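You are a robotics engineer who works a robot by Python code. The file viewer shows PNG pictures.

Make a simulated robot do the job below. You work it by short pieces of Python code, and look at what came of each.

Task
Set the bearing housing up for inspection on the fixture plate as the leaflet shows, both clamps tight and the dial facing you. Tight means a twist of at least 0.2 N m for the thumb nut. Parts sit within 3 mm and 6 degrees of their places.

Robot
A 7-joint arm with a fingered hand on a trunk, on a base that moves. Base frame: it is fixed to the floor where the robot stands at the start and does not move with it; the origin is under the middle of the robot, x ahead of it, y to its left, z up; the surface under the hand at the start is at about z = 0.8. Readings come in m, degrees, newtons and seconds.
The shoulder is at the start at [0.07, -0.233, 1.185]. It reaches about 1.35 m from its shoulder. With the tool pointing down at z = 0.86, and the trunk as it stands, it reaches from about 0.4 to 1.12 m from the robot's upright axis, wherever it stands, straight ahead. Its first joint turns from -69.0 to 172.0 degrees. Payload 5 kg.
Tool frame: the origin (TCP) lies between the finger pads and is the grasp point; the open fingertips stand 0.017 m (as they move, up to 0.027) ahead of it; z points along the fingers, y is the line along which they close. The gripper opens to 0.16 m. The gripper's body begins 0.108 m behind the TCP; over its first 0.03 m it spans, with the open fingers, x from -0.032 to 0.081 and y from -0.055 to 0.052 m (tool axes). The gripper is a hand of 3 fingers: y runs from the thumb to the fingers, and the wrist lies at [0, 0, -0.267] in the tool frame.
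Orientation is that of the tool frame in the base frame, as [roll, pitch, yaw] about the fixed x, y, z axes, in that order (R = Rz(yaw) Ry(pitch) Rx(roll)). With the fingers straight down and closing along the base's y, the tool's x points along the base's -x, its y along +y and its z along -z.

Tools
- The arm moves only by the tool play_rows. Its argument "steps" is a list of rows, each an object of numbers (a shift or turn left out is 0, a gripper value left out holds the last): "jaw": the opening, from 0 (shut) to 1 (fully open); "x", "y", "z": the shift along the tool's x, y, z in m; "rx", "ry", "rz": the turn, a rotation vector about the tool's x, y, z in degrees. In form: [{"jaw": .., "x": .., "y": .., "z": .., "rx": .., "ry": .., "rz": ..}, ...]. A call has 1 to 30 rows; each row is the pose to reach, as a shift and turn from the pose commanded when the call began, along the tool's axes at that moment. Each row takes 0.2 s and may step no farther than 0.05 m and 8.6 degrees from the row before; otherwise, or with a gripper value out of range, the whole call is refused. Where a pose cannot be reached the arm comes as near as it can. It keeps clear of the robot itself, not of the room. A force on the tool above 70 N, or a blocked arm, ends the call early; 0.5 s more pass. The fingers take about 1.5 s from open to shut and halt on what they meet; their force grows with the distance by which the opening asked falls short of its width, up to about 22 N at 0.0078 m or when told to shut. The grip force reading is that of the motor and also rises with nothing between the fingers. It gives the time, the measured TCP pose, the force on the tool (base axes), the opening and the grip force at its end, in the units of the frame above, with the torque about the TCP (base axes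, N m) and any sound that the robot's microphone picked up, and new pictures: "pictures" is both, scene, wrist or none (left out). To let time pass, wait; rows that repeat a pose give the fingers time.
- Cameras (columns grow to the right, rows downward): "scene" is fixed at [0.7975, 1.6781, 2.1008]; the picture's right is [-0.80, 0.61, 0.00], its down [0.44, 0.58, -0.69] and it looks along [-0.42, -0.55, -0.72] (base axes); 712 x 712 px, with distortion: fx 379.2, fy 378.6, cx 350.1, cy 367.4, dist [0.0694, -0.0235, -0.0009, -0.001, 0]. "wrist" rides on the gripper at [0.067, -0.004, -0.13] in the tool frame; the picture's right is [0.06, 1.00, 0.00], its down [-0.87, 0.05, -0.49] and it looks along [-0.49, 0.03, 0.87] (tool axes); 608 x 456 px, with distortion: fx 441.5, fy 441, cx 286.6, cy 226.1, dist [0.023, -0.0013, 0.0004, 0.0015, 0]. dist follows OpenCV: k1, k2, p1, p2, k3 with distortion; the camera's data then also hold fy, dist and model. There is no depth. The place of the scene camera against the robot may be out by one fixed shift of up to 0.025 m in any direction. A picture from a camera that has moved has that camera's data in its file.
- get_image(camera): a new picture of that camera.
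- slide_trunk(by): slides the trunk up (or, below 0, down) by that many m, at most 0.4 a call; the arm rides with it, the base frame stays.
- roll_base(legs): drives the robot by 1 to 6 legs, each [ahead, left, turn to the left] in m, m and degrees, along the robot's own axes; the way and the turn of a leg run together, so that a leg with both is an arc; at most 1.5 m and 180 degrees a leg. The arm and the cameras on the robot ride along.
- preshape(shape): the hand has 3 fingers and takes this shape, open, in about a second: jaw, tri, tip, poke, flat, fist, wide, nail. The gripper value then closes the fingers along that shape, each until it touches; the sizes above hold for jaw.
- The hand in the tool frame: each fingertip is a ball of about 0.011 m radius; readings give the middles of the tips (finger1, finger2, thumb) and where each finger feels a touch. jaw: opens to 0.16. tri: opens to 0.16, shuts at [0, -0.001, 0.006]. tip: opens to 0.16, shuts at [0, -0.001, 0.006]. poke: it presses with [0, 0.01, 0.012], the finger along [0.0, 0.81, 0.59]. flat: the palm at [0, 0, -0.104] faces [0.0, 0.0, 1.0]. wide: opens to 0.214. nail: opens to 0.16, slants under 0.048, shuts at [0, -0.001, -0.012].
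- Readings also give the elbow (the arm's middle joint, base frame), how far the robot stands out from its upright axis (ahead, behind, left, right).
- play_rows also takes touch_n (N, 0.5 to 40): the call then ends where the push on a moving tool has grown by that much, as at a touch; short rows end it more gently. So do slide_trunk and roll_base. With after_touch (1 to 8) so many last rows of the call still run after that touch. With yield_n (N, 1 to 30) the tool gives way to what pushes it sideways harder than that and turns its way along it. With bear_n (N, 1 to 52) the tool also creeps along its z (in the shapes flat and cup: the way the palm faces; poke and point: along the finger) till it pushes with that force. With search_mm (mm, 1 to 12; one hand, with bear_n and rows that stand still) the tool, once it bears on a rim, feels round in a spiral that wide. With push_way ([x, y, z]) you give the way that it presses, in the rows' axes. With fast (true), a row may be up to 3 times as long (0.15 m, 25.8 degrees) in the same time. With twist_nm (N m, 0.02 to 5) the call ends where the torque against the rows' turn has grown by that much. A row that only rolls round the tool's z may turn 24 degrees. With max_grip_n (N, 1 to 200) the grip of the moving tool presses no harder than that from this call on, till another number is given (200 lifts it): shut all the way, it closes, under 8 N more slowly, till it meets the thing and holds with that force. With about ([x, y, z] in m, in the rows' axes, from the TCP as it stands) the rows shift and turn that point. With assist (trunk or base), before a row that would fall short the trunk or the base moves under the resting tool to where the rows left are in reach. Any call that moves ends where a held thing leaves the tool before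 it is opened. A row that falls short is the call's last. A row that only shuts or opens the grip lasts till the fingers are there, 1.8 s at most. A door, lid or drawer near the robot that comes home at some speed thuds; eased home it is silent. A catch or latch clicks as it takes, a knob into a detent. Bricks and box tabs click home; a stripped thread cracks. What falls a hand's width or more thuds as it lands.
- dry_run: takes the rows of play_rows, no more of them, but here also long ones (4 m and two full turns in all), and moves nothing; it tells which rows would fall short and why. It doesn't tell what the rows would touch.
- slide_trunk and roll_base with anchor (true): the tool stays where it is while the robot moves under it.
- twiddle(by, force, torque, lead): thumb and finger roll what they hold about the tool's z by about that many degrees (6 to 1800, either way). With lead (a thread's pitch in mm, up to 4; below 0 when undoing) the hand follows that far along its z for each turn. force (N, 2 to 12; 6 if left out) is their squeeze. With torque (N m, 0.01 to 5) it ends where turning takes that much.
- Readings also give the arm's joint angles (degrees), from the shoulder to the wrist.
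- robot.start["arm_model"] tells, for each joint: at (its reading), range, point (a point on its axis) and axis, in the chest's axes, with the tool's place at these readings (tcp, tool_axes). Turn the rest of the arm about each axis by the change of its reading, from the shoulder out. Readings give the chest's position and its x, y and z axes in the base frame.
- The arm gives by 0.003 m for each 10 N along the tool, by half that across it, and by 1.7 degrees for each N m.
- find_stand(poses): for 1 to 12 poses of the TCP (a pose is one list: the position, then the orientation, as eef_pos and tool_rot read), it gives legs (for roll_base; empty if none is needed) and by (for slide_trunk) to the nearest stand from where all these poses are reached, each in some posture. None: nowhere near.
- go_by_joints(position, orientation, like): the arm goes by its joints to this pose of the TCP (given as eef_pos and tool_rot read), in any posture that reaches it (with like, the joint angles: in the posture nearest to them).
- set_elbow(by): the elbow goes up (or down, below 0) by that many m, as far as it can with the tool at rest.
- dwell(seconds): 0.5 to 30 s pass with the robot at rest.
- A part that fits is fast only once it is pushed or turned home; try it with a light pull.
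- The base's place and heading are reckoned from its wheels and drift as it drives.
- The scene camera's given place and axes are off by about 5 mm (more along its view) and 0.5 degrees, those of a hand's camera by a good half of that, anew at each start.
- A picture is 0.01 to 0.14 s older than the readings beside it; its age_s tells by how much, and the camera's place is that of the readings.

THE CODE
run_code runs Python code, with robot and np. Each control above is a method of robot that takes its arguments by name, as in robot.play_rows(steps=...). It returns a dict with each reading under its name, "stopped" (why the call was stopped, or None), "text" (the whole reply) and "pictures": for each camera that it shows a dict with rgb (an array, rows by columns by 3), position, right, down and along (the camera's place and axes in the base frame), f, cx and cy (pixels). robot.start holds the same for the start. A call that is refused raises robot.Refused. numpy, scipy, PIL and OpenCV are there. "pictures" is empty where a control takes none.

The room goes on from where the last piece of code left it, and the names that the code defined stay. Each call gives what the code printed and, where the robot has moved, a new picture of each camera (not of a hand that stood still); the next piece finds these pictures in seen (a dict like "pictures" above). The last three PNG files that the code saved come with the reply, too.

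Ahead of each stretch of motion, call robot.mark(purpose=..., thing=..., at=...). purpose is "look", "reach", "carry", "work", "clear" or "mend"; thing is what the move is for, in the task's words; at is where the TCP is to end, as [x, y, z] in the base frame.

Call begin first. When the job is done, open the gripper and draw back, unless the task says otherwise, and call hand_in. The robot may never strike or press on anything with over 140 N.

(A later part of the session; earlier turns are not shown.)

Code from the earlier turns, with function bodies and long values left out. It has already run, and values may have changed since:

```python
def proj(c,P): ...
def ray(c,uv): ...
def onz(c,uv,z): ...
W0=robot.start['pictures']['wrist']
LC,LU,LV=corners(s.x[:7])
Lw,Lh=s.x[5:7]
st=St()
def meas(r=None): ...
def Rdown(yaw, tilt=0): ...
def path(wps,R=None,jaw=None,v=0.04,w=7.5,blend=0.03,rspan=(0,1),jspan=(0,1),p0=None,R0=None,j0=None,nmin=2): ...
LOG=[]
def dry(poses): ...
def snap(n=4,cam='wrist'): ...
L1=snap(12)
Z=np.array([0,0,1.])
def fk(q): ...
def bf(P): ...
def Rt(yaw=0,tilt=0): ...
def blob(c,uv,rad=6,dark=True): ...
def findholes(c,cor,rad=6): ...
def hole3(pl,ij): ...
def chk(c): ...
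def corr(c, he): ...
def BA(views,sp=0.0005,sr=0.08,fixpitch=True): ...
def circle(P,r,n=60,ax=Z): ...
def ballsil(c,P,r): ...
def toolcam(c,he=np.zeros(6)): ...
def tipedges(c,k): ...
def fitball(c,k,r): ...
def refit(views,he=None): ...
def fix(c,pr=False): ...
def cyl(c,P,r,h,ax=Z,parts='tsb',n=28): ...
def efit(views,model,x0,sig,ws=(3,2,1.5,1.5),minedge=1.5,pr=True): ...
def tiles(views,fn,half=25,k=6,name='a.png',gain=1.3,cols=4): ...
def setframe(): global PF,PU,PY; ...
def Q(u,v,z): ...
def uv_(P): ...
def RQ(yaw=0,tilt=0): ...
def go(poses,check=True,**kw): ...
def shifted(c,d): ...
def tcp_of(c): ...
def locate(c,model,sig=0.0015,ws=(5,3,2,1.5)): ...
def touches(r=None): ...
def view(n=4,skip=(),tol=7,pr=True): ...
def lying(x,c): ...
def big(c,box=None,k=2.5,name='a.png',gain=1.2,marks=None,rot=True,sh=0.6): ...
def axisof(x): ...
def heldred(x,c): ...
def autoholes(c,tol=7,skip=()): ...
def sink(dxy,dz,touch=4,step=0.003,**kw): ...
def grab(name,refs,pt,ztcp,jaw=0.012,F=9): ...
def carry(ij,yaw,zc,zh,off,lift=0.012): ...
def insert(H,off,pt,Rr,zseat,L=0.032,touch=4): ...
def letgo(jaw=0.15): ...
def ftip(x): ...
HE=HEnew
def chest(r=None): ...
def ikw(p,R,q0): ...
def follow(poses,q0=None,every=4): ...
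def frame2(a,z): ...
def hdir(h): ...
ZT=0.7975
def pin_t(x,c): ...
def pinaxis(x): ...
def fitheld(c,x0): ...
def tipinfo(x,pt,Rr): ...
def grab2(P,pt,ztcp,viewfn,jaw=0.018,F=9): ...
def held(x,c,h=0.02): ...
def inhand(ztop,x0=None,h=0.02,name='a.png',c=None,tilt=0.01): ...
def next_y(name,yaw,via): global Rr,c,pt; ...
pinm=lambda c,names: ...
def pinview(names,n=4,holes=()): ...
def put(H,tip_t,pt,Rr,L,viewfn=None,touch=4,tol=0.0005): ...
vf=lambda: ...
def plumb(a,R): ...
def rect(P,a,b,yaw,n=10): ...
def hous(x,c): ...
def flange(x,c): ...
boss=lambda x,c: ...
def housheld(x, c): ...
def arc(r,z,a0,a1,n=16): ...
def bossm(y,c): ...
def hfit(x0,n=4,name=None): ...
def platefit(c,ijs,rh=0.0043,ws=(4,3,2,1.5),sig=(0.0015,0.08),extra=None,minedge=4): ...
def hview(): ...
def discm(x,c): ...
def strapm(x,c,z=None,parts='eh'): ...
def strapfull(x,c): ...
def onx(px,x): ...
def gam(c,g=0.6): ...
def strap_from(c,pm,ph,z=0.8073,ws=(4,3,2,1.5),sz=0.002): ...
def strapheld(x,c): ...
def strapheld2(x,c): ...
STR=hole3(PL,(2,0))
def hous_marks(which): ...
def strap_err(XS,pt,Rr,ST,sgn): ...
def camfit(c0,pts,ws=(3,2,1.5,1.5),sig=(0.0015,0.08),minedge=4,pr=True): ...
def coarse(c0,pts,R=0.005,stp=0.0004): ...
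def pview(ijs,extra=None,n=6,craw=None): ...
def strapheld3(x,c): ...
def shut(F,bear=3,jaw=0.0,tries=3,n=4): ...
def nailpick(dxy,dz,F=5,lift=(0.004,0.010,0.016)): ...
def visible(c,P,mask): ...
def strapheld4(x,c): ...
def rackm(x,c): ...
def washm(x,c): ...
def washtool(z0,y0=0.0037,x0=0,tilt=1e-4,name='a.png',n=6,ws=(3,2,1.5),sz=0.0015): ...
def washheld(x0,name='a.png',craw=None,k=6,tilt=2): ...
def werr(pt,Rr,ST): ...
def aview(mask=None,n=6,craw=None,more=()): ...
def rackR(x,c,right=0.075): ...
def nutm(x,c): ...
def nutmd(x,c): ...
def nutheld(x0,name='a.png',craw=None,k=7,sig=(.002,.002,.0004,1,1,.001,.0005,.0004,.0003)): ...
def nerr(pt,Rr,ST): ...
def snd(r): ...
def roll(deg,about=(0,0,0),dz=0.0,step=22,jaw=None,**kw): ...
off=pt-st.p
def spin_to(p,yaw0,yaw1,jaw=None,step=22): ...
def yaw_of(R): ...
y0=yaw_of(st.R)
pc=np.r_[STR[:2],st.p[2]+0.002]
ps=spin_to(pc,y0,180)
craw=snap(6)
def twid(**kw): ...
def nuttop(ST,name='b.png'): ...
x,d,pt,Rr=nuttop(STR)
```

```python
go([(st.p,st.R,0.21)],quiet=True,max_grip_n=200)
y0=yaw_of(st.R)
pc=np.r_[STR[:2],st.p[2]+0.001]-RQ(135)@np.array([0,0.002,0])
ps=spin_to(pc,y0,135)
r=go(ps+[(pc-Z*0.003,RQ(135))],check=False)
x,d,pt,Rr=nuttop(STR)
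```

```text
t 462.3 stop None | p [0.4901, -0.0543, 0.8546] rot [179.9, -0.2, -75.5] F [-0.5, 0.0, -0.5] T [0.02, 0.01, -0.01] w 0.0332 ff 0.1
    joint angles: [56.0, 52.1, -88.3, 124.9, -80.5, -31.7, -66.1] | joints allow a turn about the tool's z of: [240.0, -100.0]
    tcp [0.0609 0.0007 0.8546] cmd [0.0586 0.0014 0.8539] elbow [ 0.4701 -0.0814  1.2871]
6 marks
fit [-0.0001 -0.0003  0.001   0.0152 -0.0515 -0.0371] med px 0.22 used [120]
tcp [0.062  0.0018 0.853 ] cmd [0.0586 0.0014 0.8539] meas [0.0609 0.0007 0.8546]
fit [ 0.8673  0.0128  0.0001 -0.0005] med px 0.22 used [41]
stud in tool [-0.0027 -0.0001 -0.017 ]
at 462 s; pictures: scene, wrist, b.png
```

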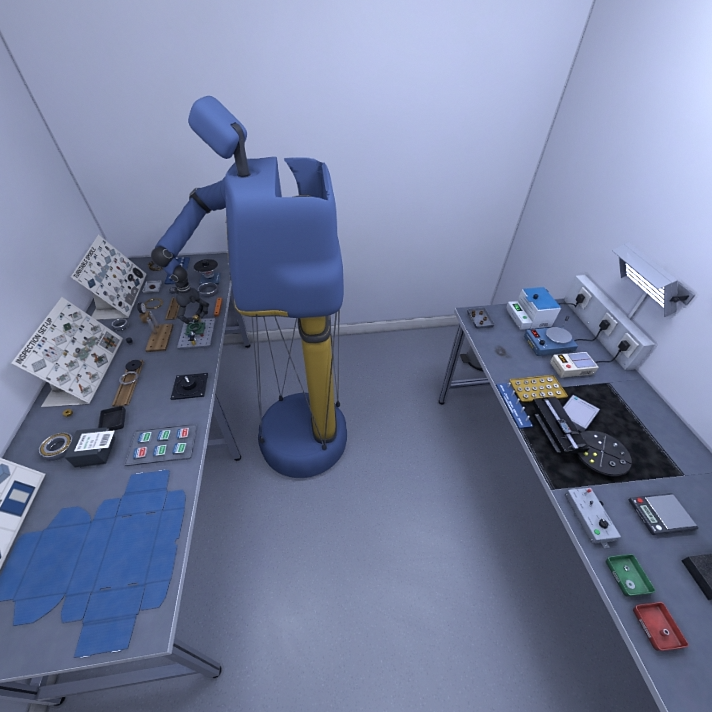

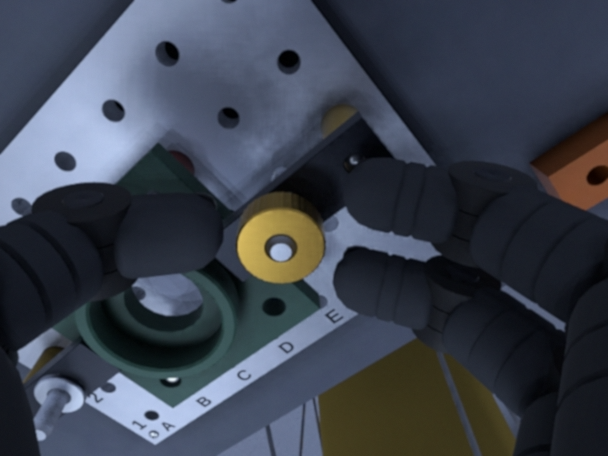

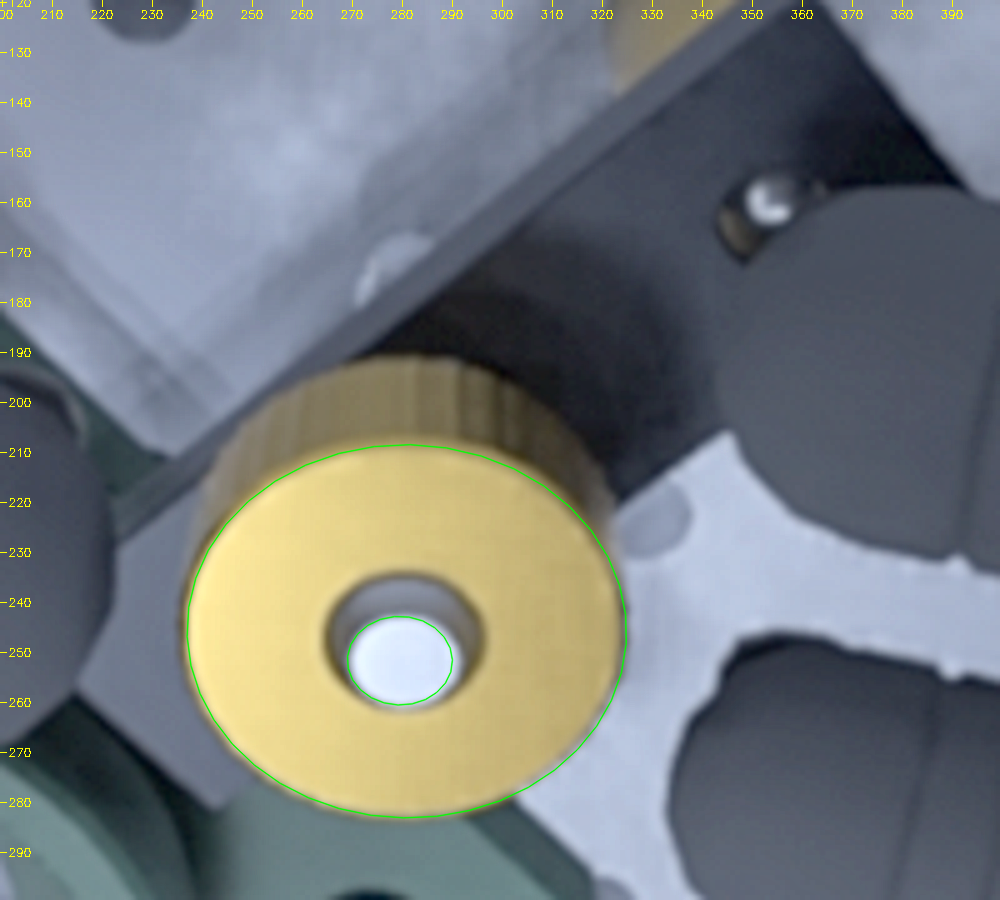

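```python
p=st.p+st.R@np.array([-0.0025,-0.0022,0])
r=go([(p,st.R),(p,st.R,0.0),(p,st.R,0.0),(p,st.R,0.0)],max_grip_n=200,check=False);print(r['fingertips'])
def tq(r,ST):
    T=np.array(r['wrist_torque']);F=np.array(r.get('mean force',r['ft_force']));dd=np.r_[ST[:2]-np.array(r['eef_pos'])[:2],0]
    return (T-np.cross(dd,F))[2]
print('torque',tq(r,STR))
def tighten(ST,deg,ab,lim=0.4,**kw):
    n=max(1,int(np.ceil(deg/8)))
    rows=[dict(rz=float(deg*k/n)) for k in range(1,n+1)]+[dict(rz=float(deg))]*2
    r=robot.play_rows(steps=rows,about=[ab[0],ab[1],0.0],twist_nm=lim,**kw);st.r=r;LOG.append(r);st.p,st.R=meas(r)
    print('yaw %.1f'%yaw_of(st.R),'T',r['wrist_torque'],'about stud %.3f'%tq(r,ST),'F',r.get('mean force',r['ft_force']),'ff',r['finger_force'],r['stopped'],snd(r),r.get('touch'));return r
for k in range(4):
    r=tighten(STR,16,(0,0.0025))
    if r['stopped'] or abs(tq(r,STR))>0.36:break
```

```text
t 464.2 stop None | p [0.4928, -0.0508, 0.8535] rot [179.9, -0.2, -75.6] F [-1.8, -0.7, -0.6] T [0.01, 0.03, -0.02] w 0.0138 ff 19.8
    mean force: [-1.76, -0.47, 0.47] | touch: [[0.0094, 0.0115, -0.0129], [-0.0089, 0.0104, -0.012], [0.0002, -0.0115, -0.0142]] | joint angles: [58.0, 51.7, -91.0, 125.0, -79.3, -31.4, -65.2] | joints allow a turn about the tool's z of: [240.0, -100.0]
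    tcp [0.0565 0.0012 0.8535] cmd [0.0553 0.0012 0.8539] elbow [ 0.4669 -0.0708  1.2921]
[[0.0155, 0.0179, -0.0126], [-0.0147, 0.0162, -0.0118], [-0.0004, -0.0201, -0.0141]]
torque -0.01716229038395706
yaw 119.2 T [0.08, 0.02, 0.16] about stud 0.149 F [-1.98, -4.2, 0.03] ff 21.8 None [] [[0.0104, 0.0111, -0.012], [-0.0093, 0.011, -0.0124], [0.0003, -0.0107, -0.0137]]
yaw 103.4 T [0.07, 0.01, 0.25] about stud 0.239 F [-0.87, -5.76, 0.96] ff 22.4 None [] [[0.0102, 0.0102, -0.0111], [-0.0102, 0.0114, -0.0111], [0.0012, -0.011, -0.0137]]
yaw 87.4 T [0.1, -0.05, 0.26] about stud 0.253 F [-2.31, -7.17, 0.11] ff 21.5 None [] [[0.0092, 0.0092, -0.0131], [-0.0102, 0.0106, -0.0118], [-0.0004, -0.0105, -0.0127]]
yaw 71.4 T [0.12, -0.03, 0.26] about stud 0.262 F [-2.59, -7.72, 0.22] ff 22.1 None [] [[0.0089, 0.0095, -0.0132], [-0.0102, 0.0117, -0.0118], [-0.0012, -0.0124, -0.013]]
at 468 s; pictures: scene, wrist
```

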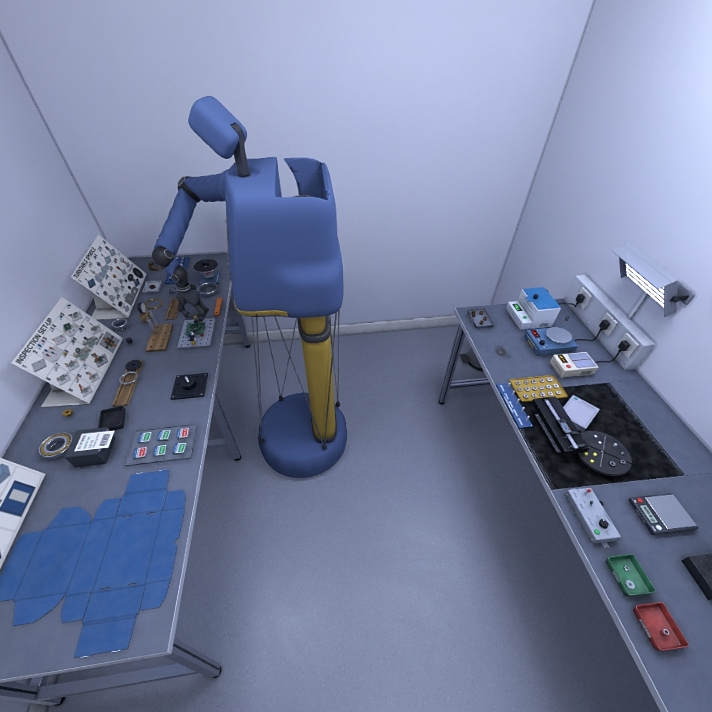

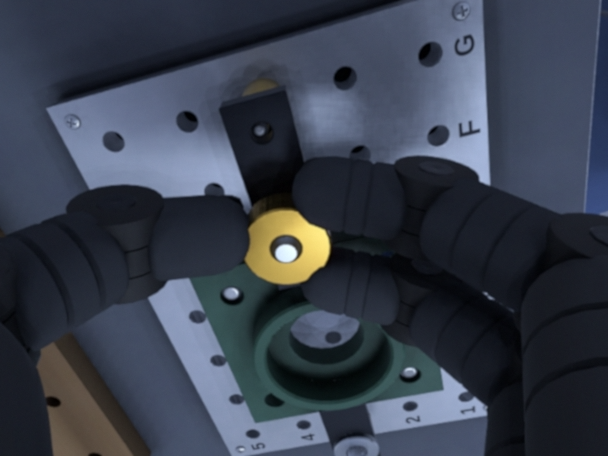

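```python
rows=[dict(y=-0.002),dict(y=-0.004,rz=3),dict(y=-0.005,rz=8),dict(y=-0.005,rz=15),dict(y=-0.005,rz=22),dict(y=-0.005,rz=22),dict(y=-0.005,rz=22)]
r=robot.play_rows(steps=rows,about=[0.0,0.002,0.0],twist_nm=0.15);st.r=r;LOG.append(r);st.p,st.R=meas(r)
print('yaw %.1f'%yaw_of(st.R),'T',r['wrist_torque'],'about stud %.3f'%tq(r,STR),'F tool',st.R.T@np.array(r.get('mean force',r['ft_force'])),'ff',r['finger_force'],r['stopped'],snd(r),r.get('touch'),r['fingertips'])
x,d,pt,Rr=nuttop(STR)
```

```text
yaw 49.5 T [0.12, -0.21, 0.33] about stud 0.292 F tool [16.6144  2.0418 -0.05  ] ff 22.0 None [] [[0.0085, 0.0088, -0.0124], [-0.0101, 0.0144, -0.0102], [-0.001, -0.0105, -0.014]] [[0.0155, 0.0105, -0.0133], [-0.0152, 0.0194, -0.0103], [0.0002, -0.0175, -0.0141]]
4 marks
fit [-0.0001  0.0001  0.0003 -0.0293  0.0058 -0.0027] med px 0.24 used [80]
tcp [0.0649 0.0002 0.8528] cmd [0.0626 0.0006 0.8529] meas [0.0626 0.0006 0.8529]
fit [ 0.8674  0.013  -0.0001  0.0001] med px 0.21 used [32]
stud in tool [-0.0036  0.0033 -0.0172]
at 469 s; pictures: scene, wrist, b.png
```

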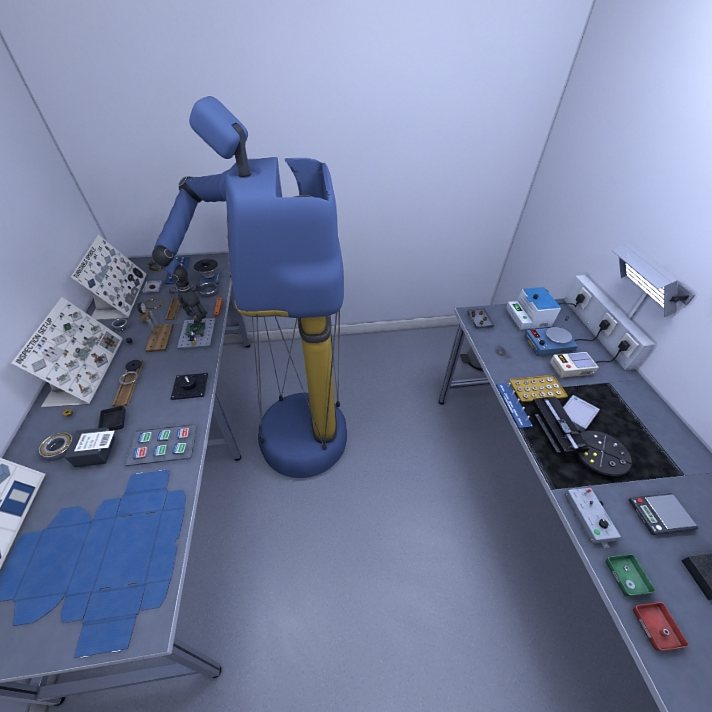

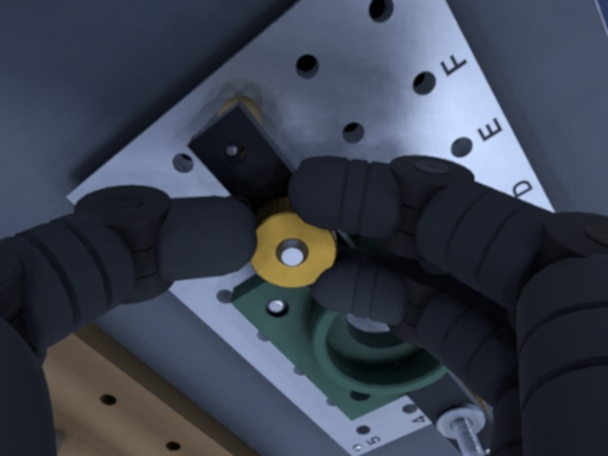

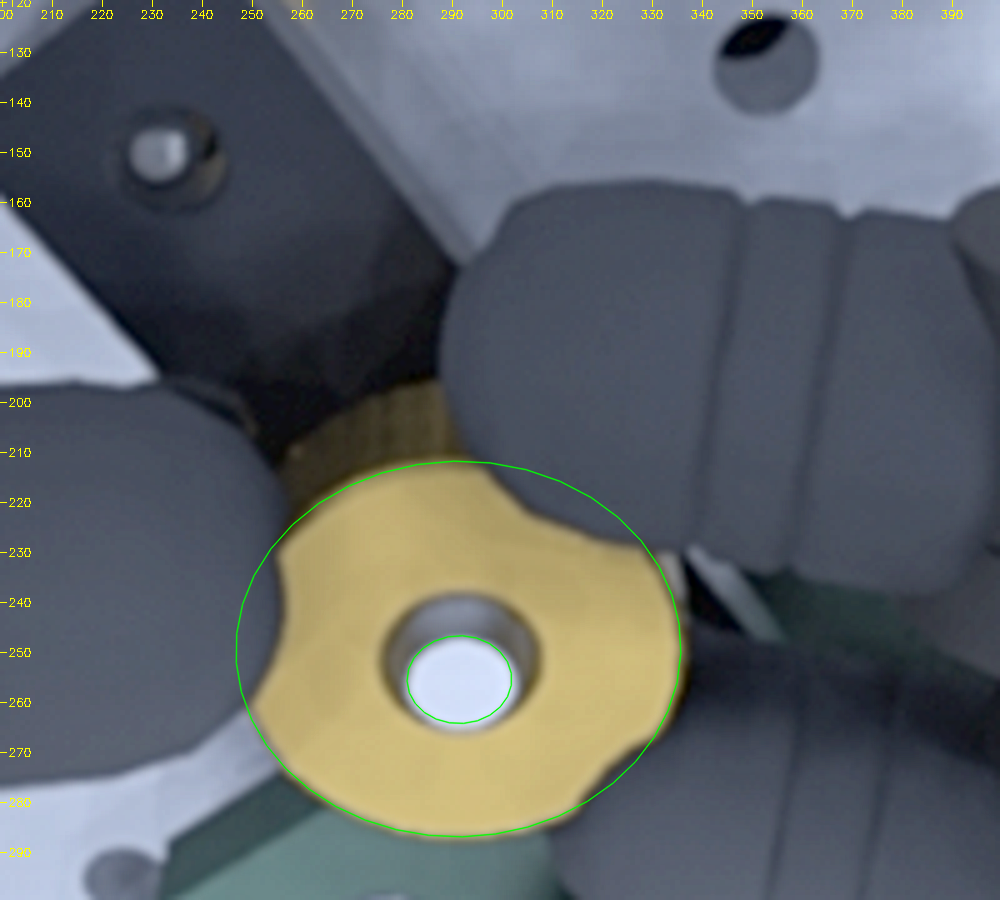

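```python
robot.mark(purpose='clear',thing=st.thing,at=(st.p+Z*0.06).tolist())
p0=st.p.copy()
r=go([(p0,st.R,0.24)]+path([p0+Z*0.075],RQ(65),v=0.03))
N2=Q(0.06,0.52,0.812)
vs={k:v for k,v in globals().items() if isinstance(v,dict) and 'rgb' in v and 'position' in v and v['rgb'].shape[1]==608}
for k,v in vs.items():
    q=proj(v,N2)
    if 0<q[0]<608 and 0<q[1]<456:print(k,np.round(q),np.round(uv_(v['position']),3))
s=snap(12,'scene');big(gam(s,0.8),(10,225,190,425),6,'c.png',1.3,marks=[proj(s,N2)+[2.2,4]])
```

```text
t 473.4 stop None | p [0.4943, -0.0557, 0.9283] rot [-179.7, -0.4, -146.2] F [0.5, 0.0, 0.2] T [0.02, -0.01, 0.01] w 0.039 ff 0.1
    joint angles: [80.1, 50.9, -109.6, 131.5, -73.7, -23.0, 13.4] | joints allow a turn about the tool's z of: [160.0, -180.0]
    tcp [0.06   0.005  0.9283] cmd [0.0626 0.0006 0.9279] elbow [ 0.459  -0.0172  1.4124]
W0 [124. 257.] [0.063 0.178 1.243]
L1 [ 32. 168.] [-0.249  0.158  1.134]
at 473 s; pictures: scene, wrist, c.png
```

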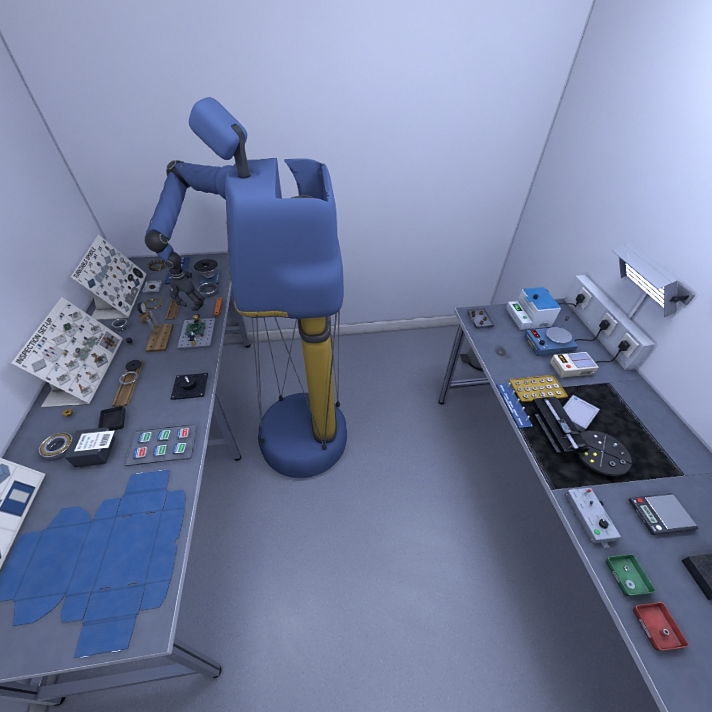

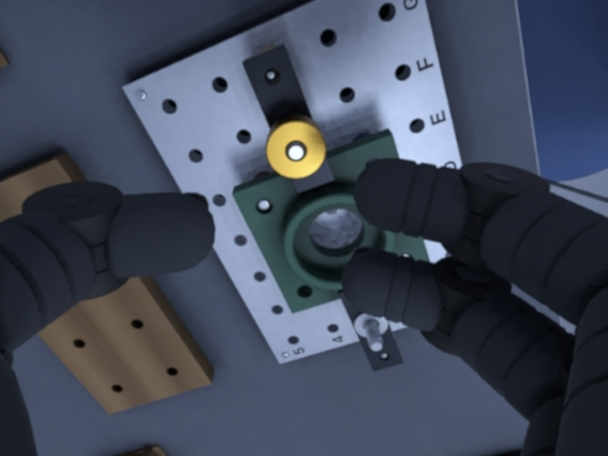

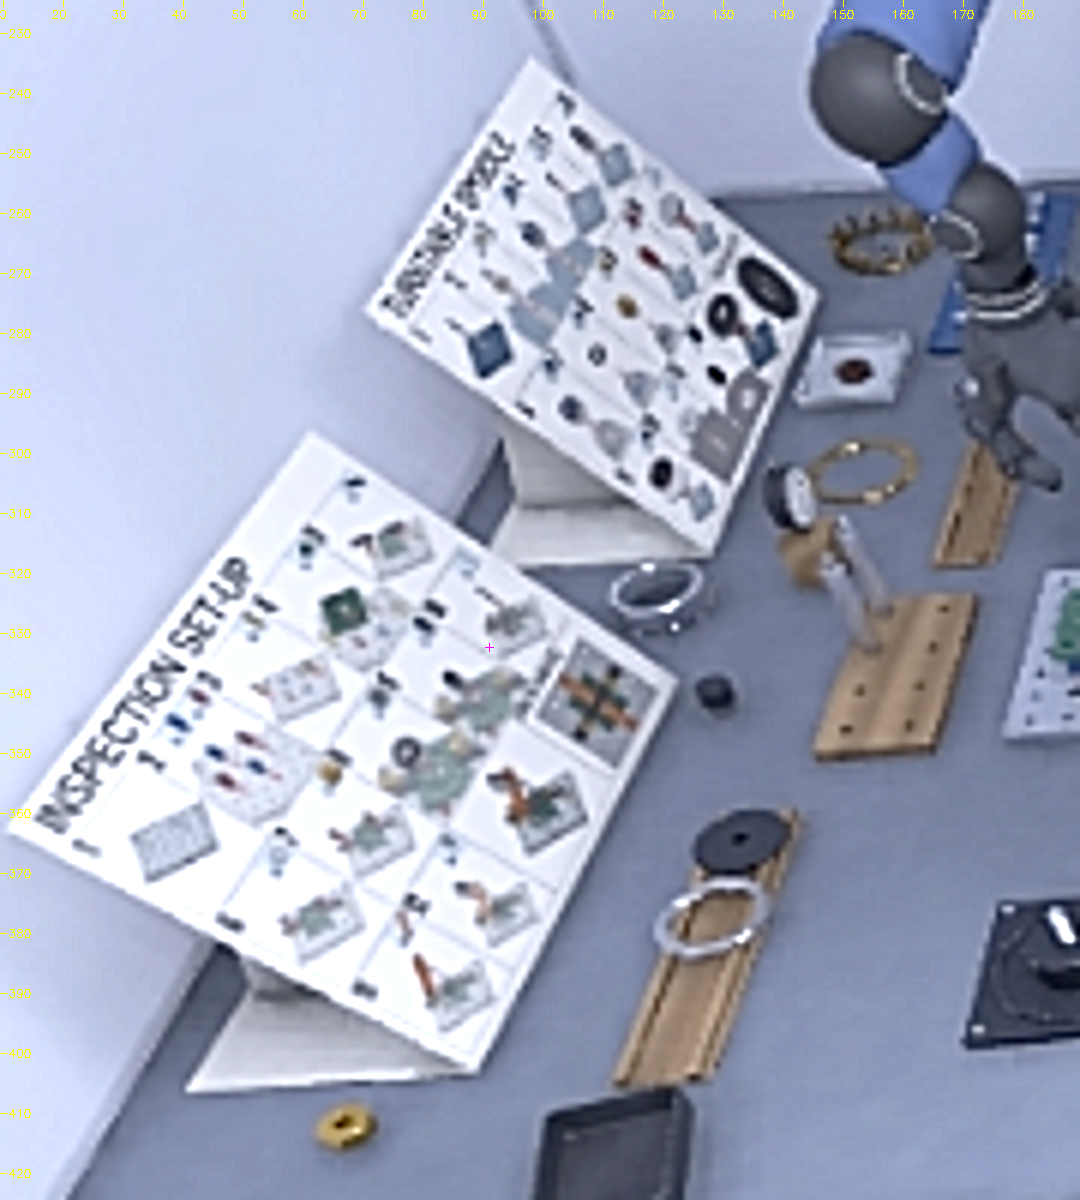

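```python
import inspect
big(W0,(20,150,260,360),4,'a.png',1.3,marks=[N2])
big(L1,(0,0,608,456),1.8,'b.png',1.2,marks=[N2])
sc=snap(8,'scene');pxs=proj(sc,Q(0.1,0.3,0.8));print(pxs, uv_(N2))
big(sc,(int(pxs[0])-110,int(pxs[1])-110,int(pxs[0])+110,int(pxs[1])+110),4.5,'c.png',1.2,marks=[N2])
print(uv_(W0['position']),uv_(L1['position']))
print(st.r['text'])
```

```text
[138.6331 322.3397] [0.06  0.52  0.812]
[0.0629 0.1783 1.2433] [-0.2493  0.1582  1.1335]
time: 473.4
eef_pos: [0.4943, -0.0557, 0.9283]
tool_rot: [-179.7, -0.4, -146.2]
ft_force: [0.5, 0.0, 0.2]
wrist_torque: [0.02, -0.01, 0.01]
gripper_width: 0.039
finger_force: 0.1
shape: nail
fingertips: [[0.0155, 0.03, -0.0118], [-0.015, 0.0304, -0.0123], [-0.0006, -0.0313, -0.0127]]
joint angles: [80.1, 50.9, -109.6, 131.5, -73.7, -23.0, 13.4]
elbow: [0.2549, -0.3751, 1.4124]
joints allow a turn about the tool's z of: [160.0, -180.0]
trunk travel left (down, up): [-0.883, 0.057]
robot x, y, heading: [0.2086, 0.4086, -31.5]
stands out: [0.59, 0.28, 0.28, 0.743]
chest position: [0.2128, 0.3986, 1.4905]
chest axes: [[0.8531, -0.5217, -0.0036], [0.5218, 0.8531, 0.0044], [0.0008, -0.0057, 1.0]]
at 473 s; pictures: a.png, b.png, c.png
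```

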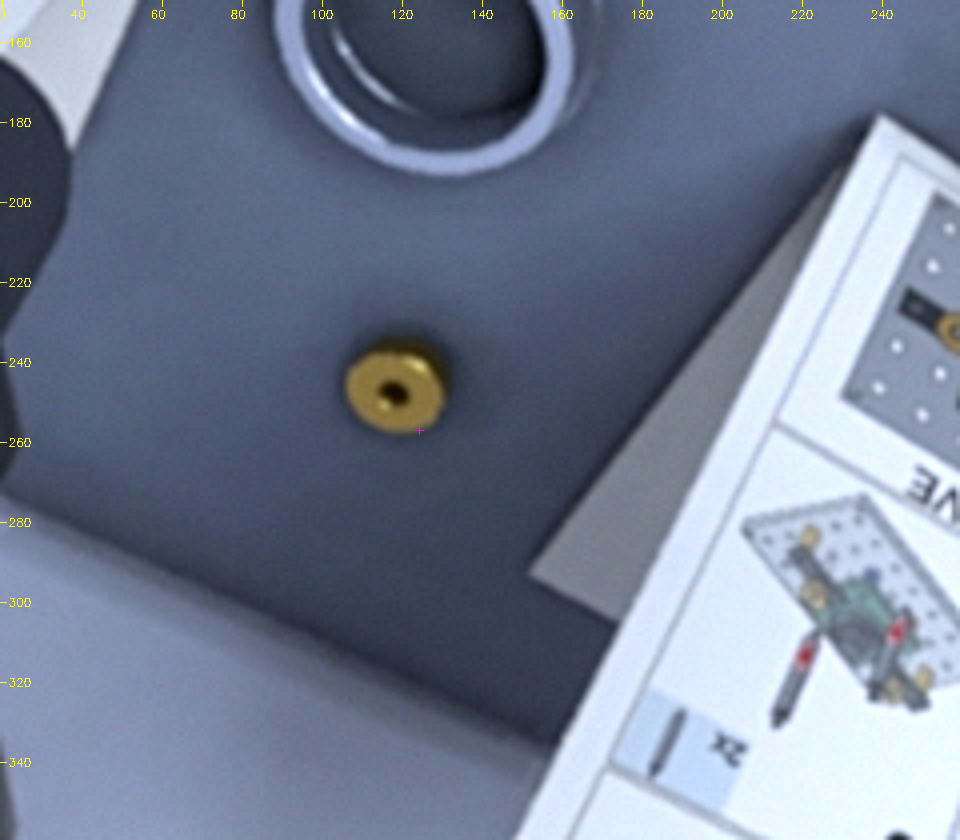

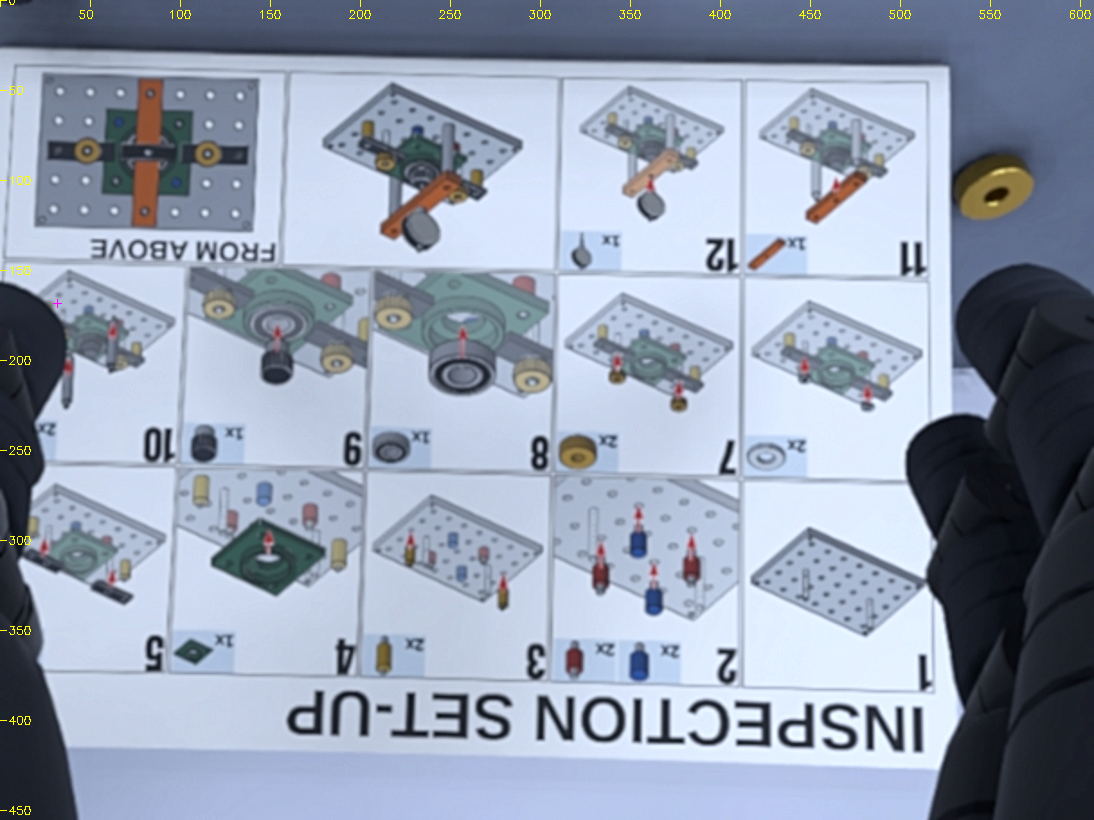

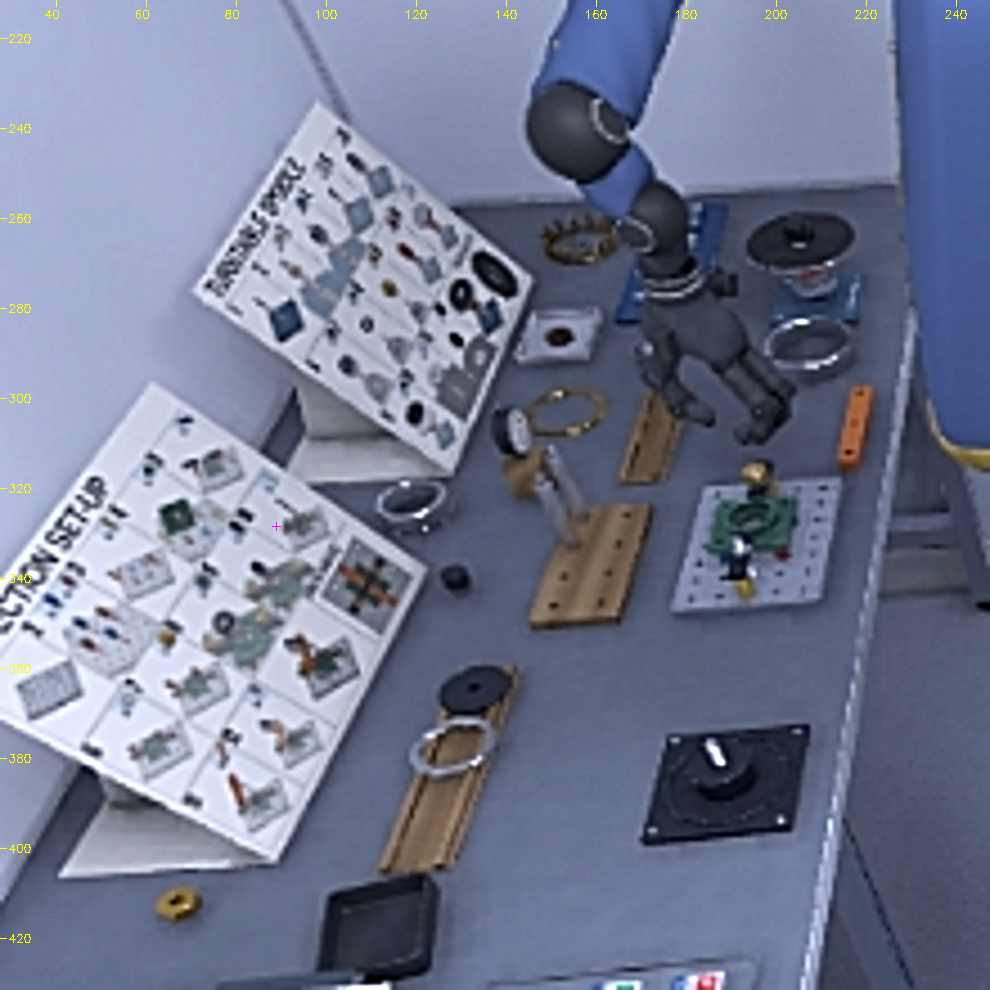

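```python
c0=corr(W0,HE)
print('nut',uv_(onz(c0,np.array([118,247.5]),0.8115)))
for nm,px_,z_ in [('ring top centre',(125.5,158),0.83),('left leaflet bottom right',(239,178),ZT),('left base back corner',(152,292),ZT),('wall foot',(20,272),ZT),('wall foot2',(158,336),ZT),('right base corner',(37,187),ZT)]:
    print(nm,uv_(onz(c0,np.array(px_,float),z_)))
print(uv_(LC),LU,LV,Lw,Lh)
for a in(-1,1):
    for b in(-1,1): print(uv_(LC+LU*a*Lw/2+LV*b*Lh/2))
big(W0,None,1.8,'a.png',1.3)
print(robot.start['arm_model'].keys())
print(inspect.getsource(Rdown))
```

```text
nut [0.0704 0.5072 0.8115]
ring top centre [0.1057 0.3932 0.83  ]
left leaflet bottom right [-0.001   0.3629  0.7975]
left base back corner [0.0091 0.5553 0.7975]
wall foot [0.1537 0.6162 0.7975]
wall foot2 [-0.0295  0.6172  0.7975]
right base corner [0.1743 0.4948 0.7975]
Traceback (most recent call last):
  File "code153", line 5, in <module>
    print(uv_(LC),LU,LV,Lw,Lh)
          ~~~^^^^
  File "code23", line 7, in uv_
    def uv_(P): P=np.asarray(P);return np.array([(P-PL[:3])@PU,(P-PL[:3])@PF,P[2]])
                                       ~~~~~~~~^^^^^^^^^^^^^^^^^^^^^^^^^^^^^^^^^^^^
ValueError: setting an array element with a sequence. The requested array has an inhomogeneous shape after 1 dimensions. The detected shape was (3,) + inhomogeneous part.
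at 473 s; pictures: none, as the robot has not moved
```

```python
print(LC,LU,LV,Lw,Lh)
cL=corr(L1,HE)
# left leaflet: corners seen in the scene picture (px from the crop) and in L1/W0
off_=np.array([2.2,4])
def ub(x,y,x0=28,y0=212,k=4.5): return np.array([x/k+x0,y/k+y0])
for nm,xy in [('L bottom right',(425,572)),('L bottom left',(277,860)),('R bottom left',(452,475)),('R bottom right',(535,283)),('R base back left',(287,478)),('L base back left',(60,877))]:
    print(nm,uv_(onz(sc,ub(*xy)-off_,ZT)))
for nm,xy,uu in [('L top right',(153,383),0.0),('R top left',(192,290),0.18)]:
    d=ray(sc,ub(*xy)-off_);
    for u_ in(uu-0.01,uu,uu+0.01):
        t=(u_-uv_(sc['position'])[0])/(d@PU);print(nm,uv_(sc['position']+t*d))
big(W0,None,1.8,'a.png',1.3)
```

```text
[[ 1.1836  0.0854  1.07  ]
 [ 0.9547 -0.2657  1.07  ]
 [ 0.8323 -0.1859  0.8088]
 [ 1.0612  0.1652  0.8088]] [-0.5461 -0.8377  0.    ] [ 0.409  -0.2666  0.8727] 0.41917468321321943 0.299257148897304
L bottom right [0.0084 0.365  0.7975]
L bottom left [-0.407   0.3798  0.7975]
R bottom left [0.1858 0.3839 0.7975]
R bottom right [0.6054 0.3891 0.7975]
R base back left [0.1986 0.5681 0.7975]
L base back left [-0.4048  0.5667  0.7975]
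L top right [-0.01    0.493   1.0724]
L top right [-0.      0.5     1.0659]
L top right [0.01   0.5071 1.0594]
R top left [0.17   0.5245 1.0661]
R top left [0.18   0.531  1.0602]
R top left [0.19   0.5375 1.0543]
at 473 s; pictures: a.png
```

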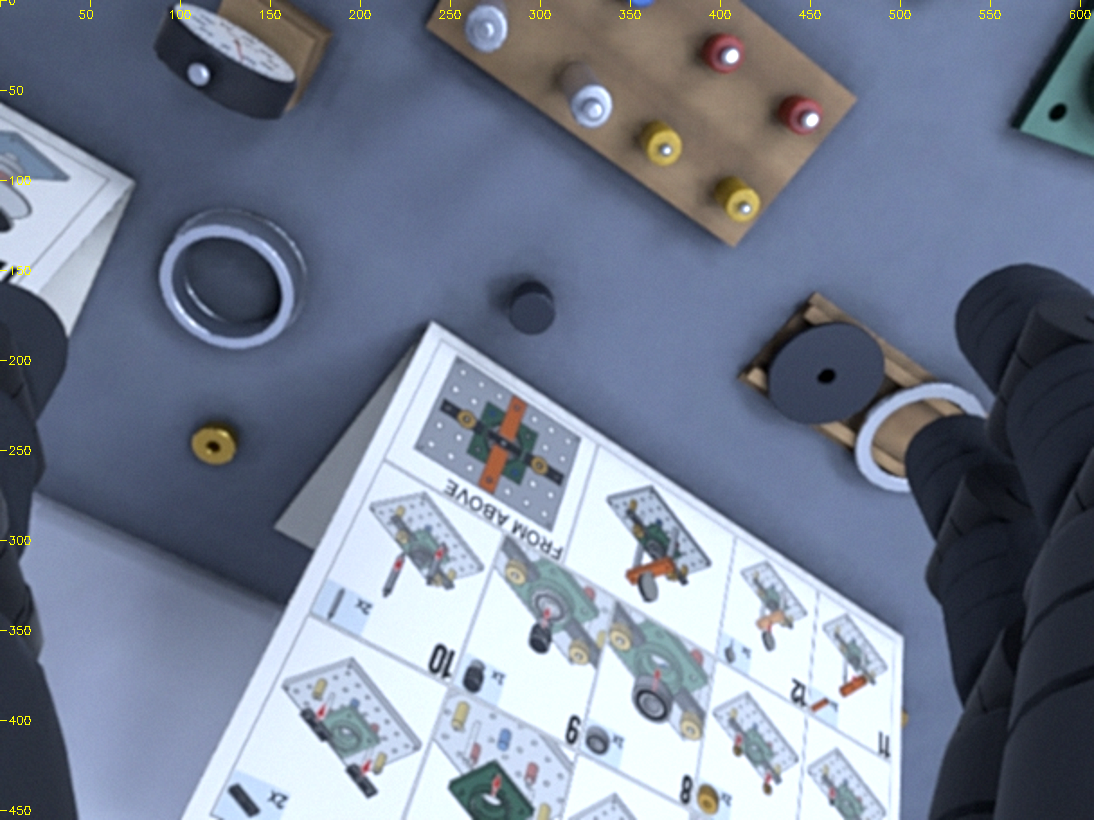

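```python
p,R=meas();Wp=p+R@[0,0,-0.267]
pxs=proj(sc,Wp)+off_
mk=[proj(sc,circle(p+R@[0,0,-z_],r_))+off_ for z_,r_ in[(0.267,0.05),(0.18,0.04)]]+[proj(sc,np.array(st.r['elbow']))+off_,pxs,proj(sc,p+R@[0.067,-0.004,-0.13])+off_]
big(sc,(120,190,230,320),8,'c.png',1.3,marks=mk)
NUT2=Q(0.0704,0.5072,0.8115)
ps=path([Q(0.068,0.06,0.99),Q(0.085,0.40,0.99),Q(0.08,0.495,0.90)],RQ(90),blend=0.08,rspan=(0,0.5))
print(len(ps));dry(ps);q=follow(ps);follow(path([Q(0.07,0.505,0.80)],p0=ps[-1][0],R0=ps[-1][1]),q)
```

```text
16
every row is in reach
fingertips at the last pose, as now bent (base frame): [[0.875, -0.325, 0.912], [0.89, -0.299, 0.912], [0.935, -0.344, 0.913]]
0 [  81.   52. -109.  131.  -73.  -21.   10.] err 0.0 [ 0.4708 -0.0243  1.4198]
4 [  87.   49. -106.  119.  -75.  -10.  -12.] err 0.0 [0.4512 0.001  1.4621]
8 [  89.   42. -106.   97.  -74.   -3.  -36.] err 0.0 [0.3942 0.0496 1.4709]
12 [  87.   30. -108.   70.  -71.    4.  -50.] err 0.0 [0.2964 0.1061 1.4511]
15 [  83.   21. -110.   51.  -68.    9.  -58.] err 0.0 [0.217  0.1314 1.4121]
0 [  81.   19. -111.   47.  -66.   10.  -60.] err 0.0 [0.1982 0.1329 1.3901]
2 [  76.   14. -114.   36.  -63.   13.  -63.] err 0.0 [0.1475 0.1321 1.3415]
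at 473 s; pictures: scene, wrist, c.png
```

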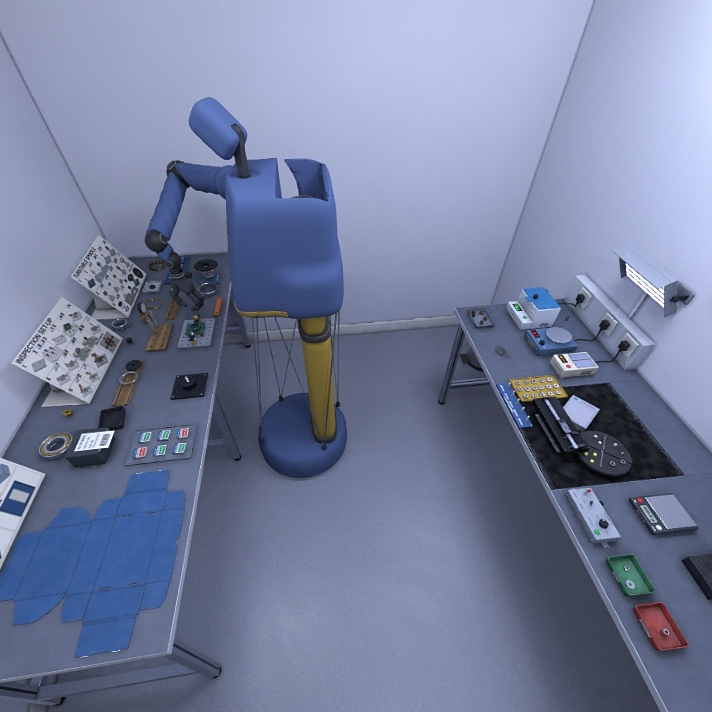

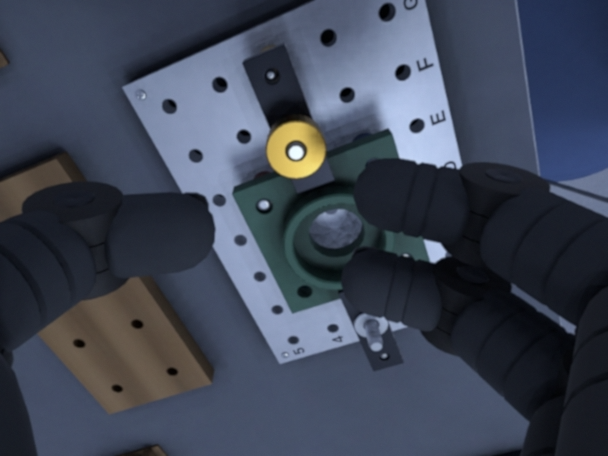

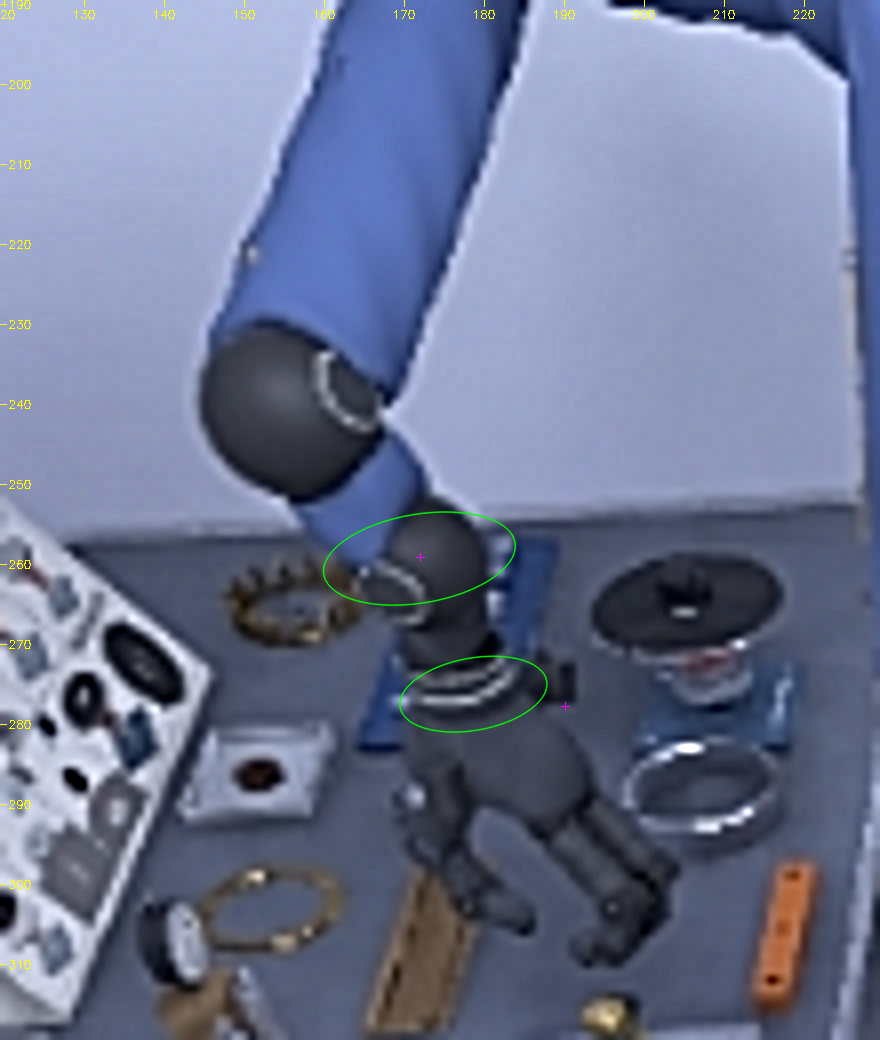

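```python
C,CA=chest()
def jp(q): return [C+CA@p for p in fk(np.array(q,float))[2]]
q0=np.array(st.r['joint angles'])
for i,p_ in enumerate(jp(q0)): print(i,uv_(p_),proj(sc,p_)+off_)
print()
q=q0
for ps_ in ps+path([Q(0.07,0.505,0.80)],p0=ps[-1][0],R0=ps[-1][1]):
    q,e,el=ikw(ps_[0],ps_[1],q);J=jp(q);print(uv_(ps_[0]),uv_(J[4]),uv_(J[5]),uv_(J[6]))
```

```text
0 [-0.0457 -0.4057  1.4909] [251.1215 197.6081]
1 [ 0.0423 -0.407   1.4909] [252.75   188.4159]
2 [ 0.1746 -0.3043  1.4725] [230.5208 181.2127]
3 [ 0.4612 -0.0394  1.4126] [181.9622 172.7816]
4 [0.0623 0.0367 1.2842] [156.9067 240.093 ]
5 [0.0554 0.0012 1.1971] [172.5717 259.0669]
6 [0.0561 0.0015 1.1421] [176.8243 269.9517]

[0.0636 0.0111 0.9386] [0.0717 0.044  1.2932] [0.0634 0.011  1.2053] [0.0635 0.011  1.1503]
[0.0655 0.0341 0.9578] [0.0728 0.0622 1.3142] [0.0653 0.034  1.2246] [0.0654 0.034  1.1696]
[0.0678 0.0668 0.976 ] [0.0745 0.0896 1.3339] [0.0677 0.0668 1.2427] [0.0677 0.0668 1.1877]
[0.07   0.1027 0.9866] [0.0764 0.121  1.3456] [0.0699 0.1027 1.2534] [0.07   0.1027 1.1983]
[0.072  0.1401 0.99  ] [0.0781 0.155  1.3496] [0.0719 0.14   1.2567] [0.072  0.14   1.2017]
[0.0739 0.1776 0.99  ] [0.0796 0.1896 1.3501] [0.0738 0.1776 1.2567] [0.0738 0.1776 1.2017]
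[0.0758 0.2152 0.99  ] [0.0808 0.2244 1.3504] [0.0756 0.2151 1.2568] [0.0757 0.2151 1.2017]
[0.0776 0.2527 0.99  ] [0.0816 0.2592 1.3507] [0.0775 0.2527 1.2568] [0.0776 0.2527 1.2017]
[0.0795 0.2903 0.99  ] [0.0822 0.2942 1.3509] [0.0794 0.2903 1.2568] [0.0795 0.2902 1.2018]
[0.0814 0.3279 0.9898] [0.0825 0.3294 1.3508] [0.0812 0.3278 1.2565] [0.0813 0.3278 1.2015]
[0.0827 0.3651 0.9852] [0.0821 0.3645 1.3462] [0.0826 0.3651 1.2519] [0.0827 0.365  1.1969]
[0.0833 0.4008 0.9736] [0.0806 0.3983 1.3346] [0.0831 0.4008 1.2404] [0.0832 0.4007 1.1854]
[0.0829 0.4334 0.9551] [0.0779 0.4293 1.3159] [0.0828 0.4334 1.2218] [0.0828 0.4334 1.1668]
[0.0817 0.4623 0.931 ] [0.074  0.4566 1.2916] [0.0816 0.4622 1.1978] [0.0816 0.4622 1.1428]
[0.0806 0.4841 0.9103] [0.0699 0.4771 1.2705] [0.0805 0.4841 1.1771] [0.0805 0.484  1.1221]
[0.08  0.495 0.9  ] [0.0675 0.4873 1.2599] [0.0799 0.495  1.1668] [0.0799 0.4949 1.1118]
[0.0767 0.4983 0.8667] [0.0631 0.4904 1.2264] [0.0765 0.4983 1.1334] [0.0766 0.4982 1.0784]
[0.0733 0.5017 0.8333] [0.0579 0.4932 1.1927] [0.0732 0.5016 1.1001] [0.0732 0.5016 1.0451]
[0.07  0.505 0.8  ] [0.0516 0.4956 1.1588] [0.0699 0.505  1.0668] [0.0699 0.5049 1.0118]
at 473 s; pictures: none, as the robot has not moved
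```

```python
st.thing='thumb nut'
robot.mark(purpose='reach',thing='thumb nut',at=Q(0.07,0.504,0.80).tolist())
ps=path([Q(0.068,0.06,0.99),Q(0.082,0.41,0.99),Q(0.078,0.495,0.89)],RQ(90),jaw=0.23,blend=0.08,rspan=(0,0.5))
r=go(ps)
K13=corr(snap(6),HE);big(gam(K13),None,1.8,'a.png',1.1,marks=[NUT2])
```

```text
t 477.1 stop None | p [0.9113, -0.3265, 0.8908] rot [179.8, -0.3, -121.5] F [-0.3, 0.1, -0.5] T [0.0, 0.0, -0.03] w 0.0384 ff 0.0
    joint angles: [83.9, 20.7, -113.9, 51.2, -65.7, 11.0, -55.7] | joints allow a turn about the tool's z of: [240.0, -130.0]
    tcp [0.0809 0.5018 0.8908] cmd [0.078 0.495 0.89 ] elbow [0.2112 0.1315 1.4223]
at 477 s; pictures: scene, wrist, a.png
```

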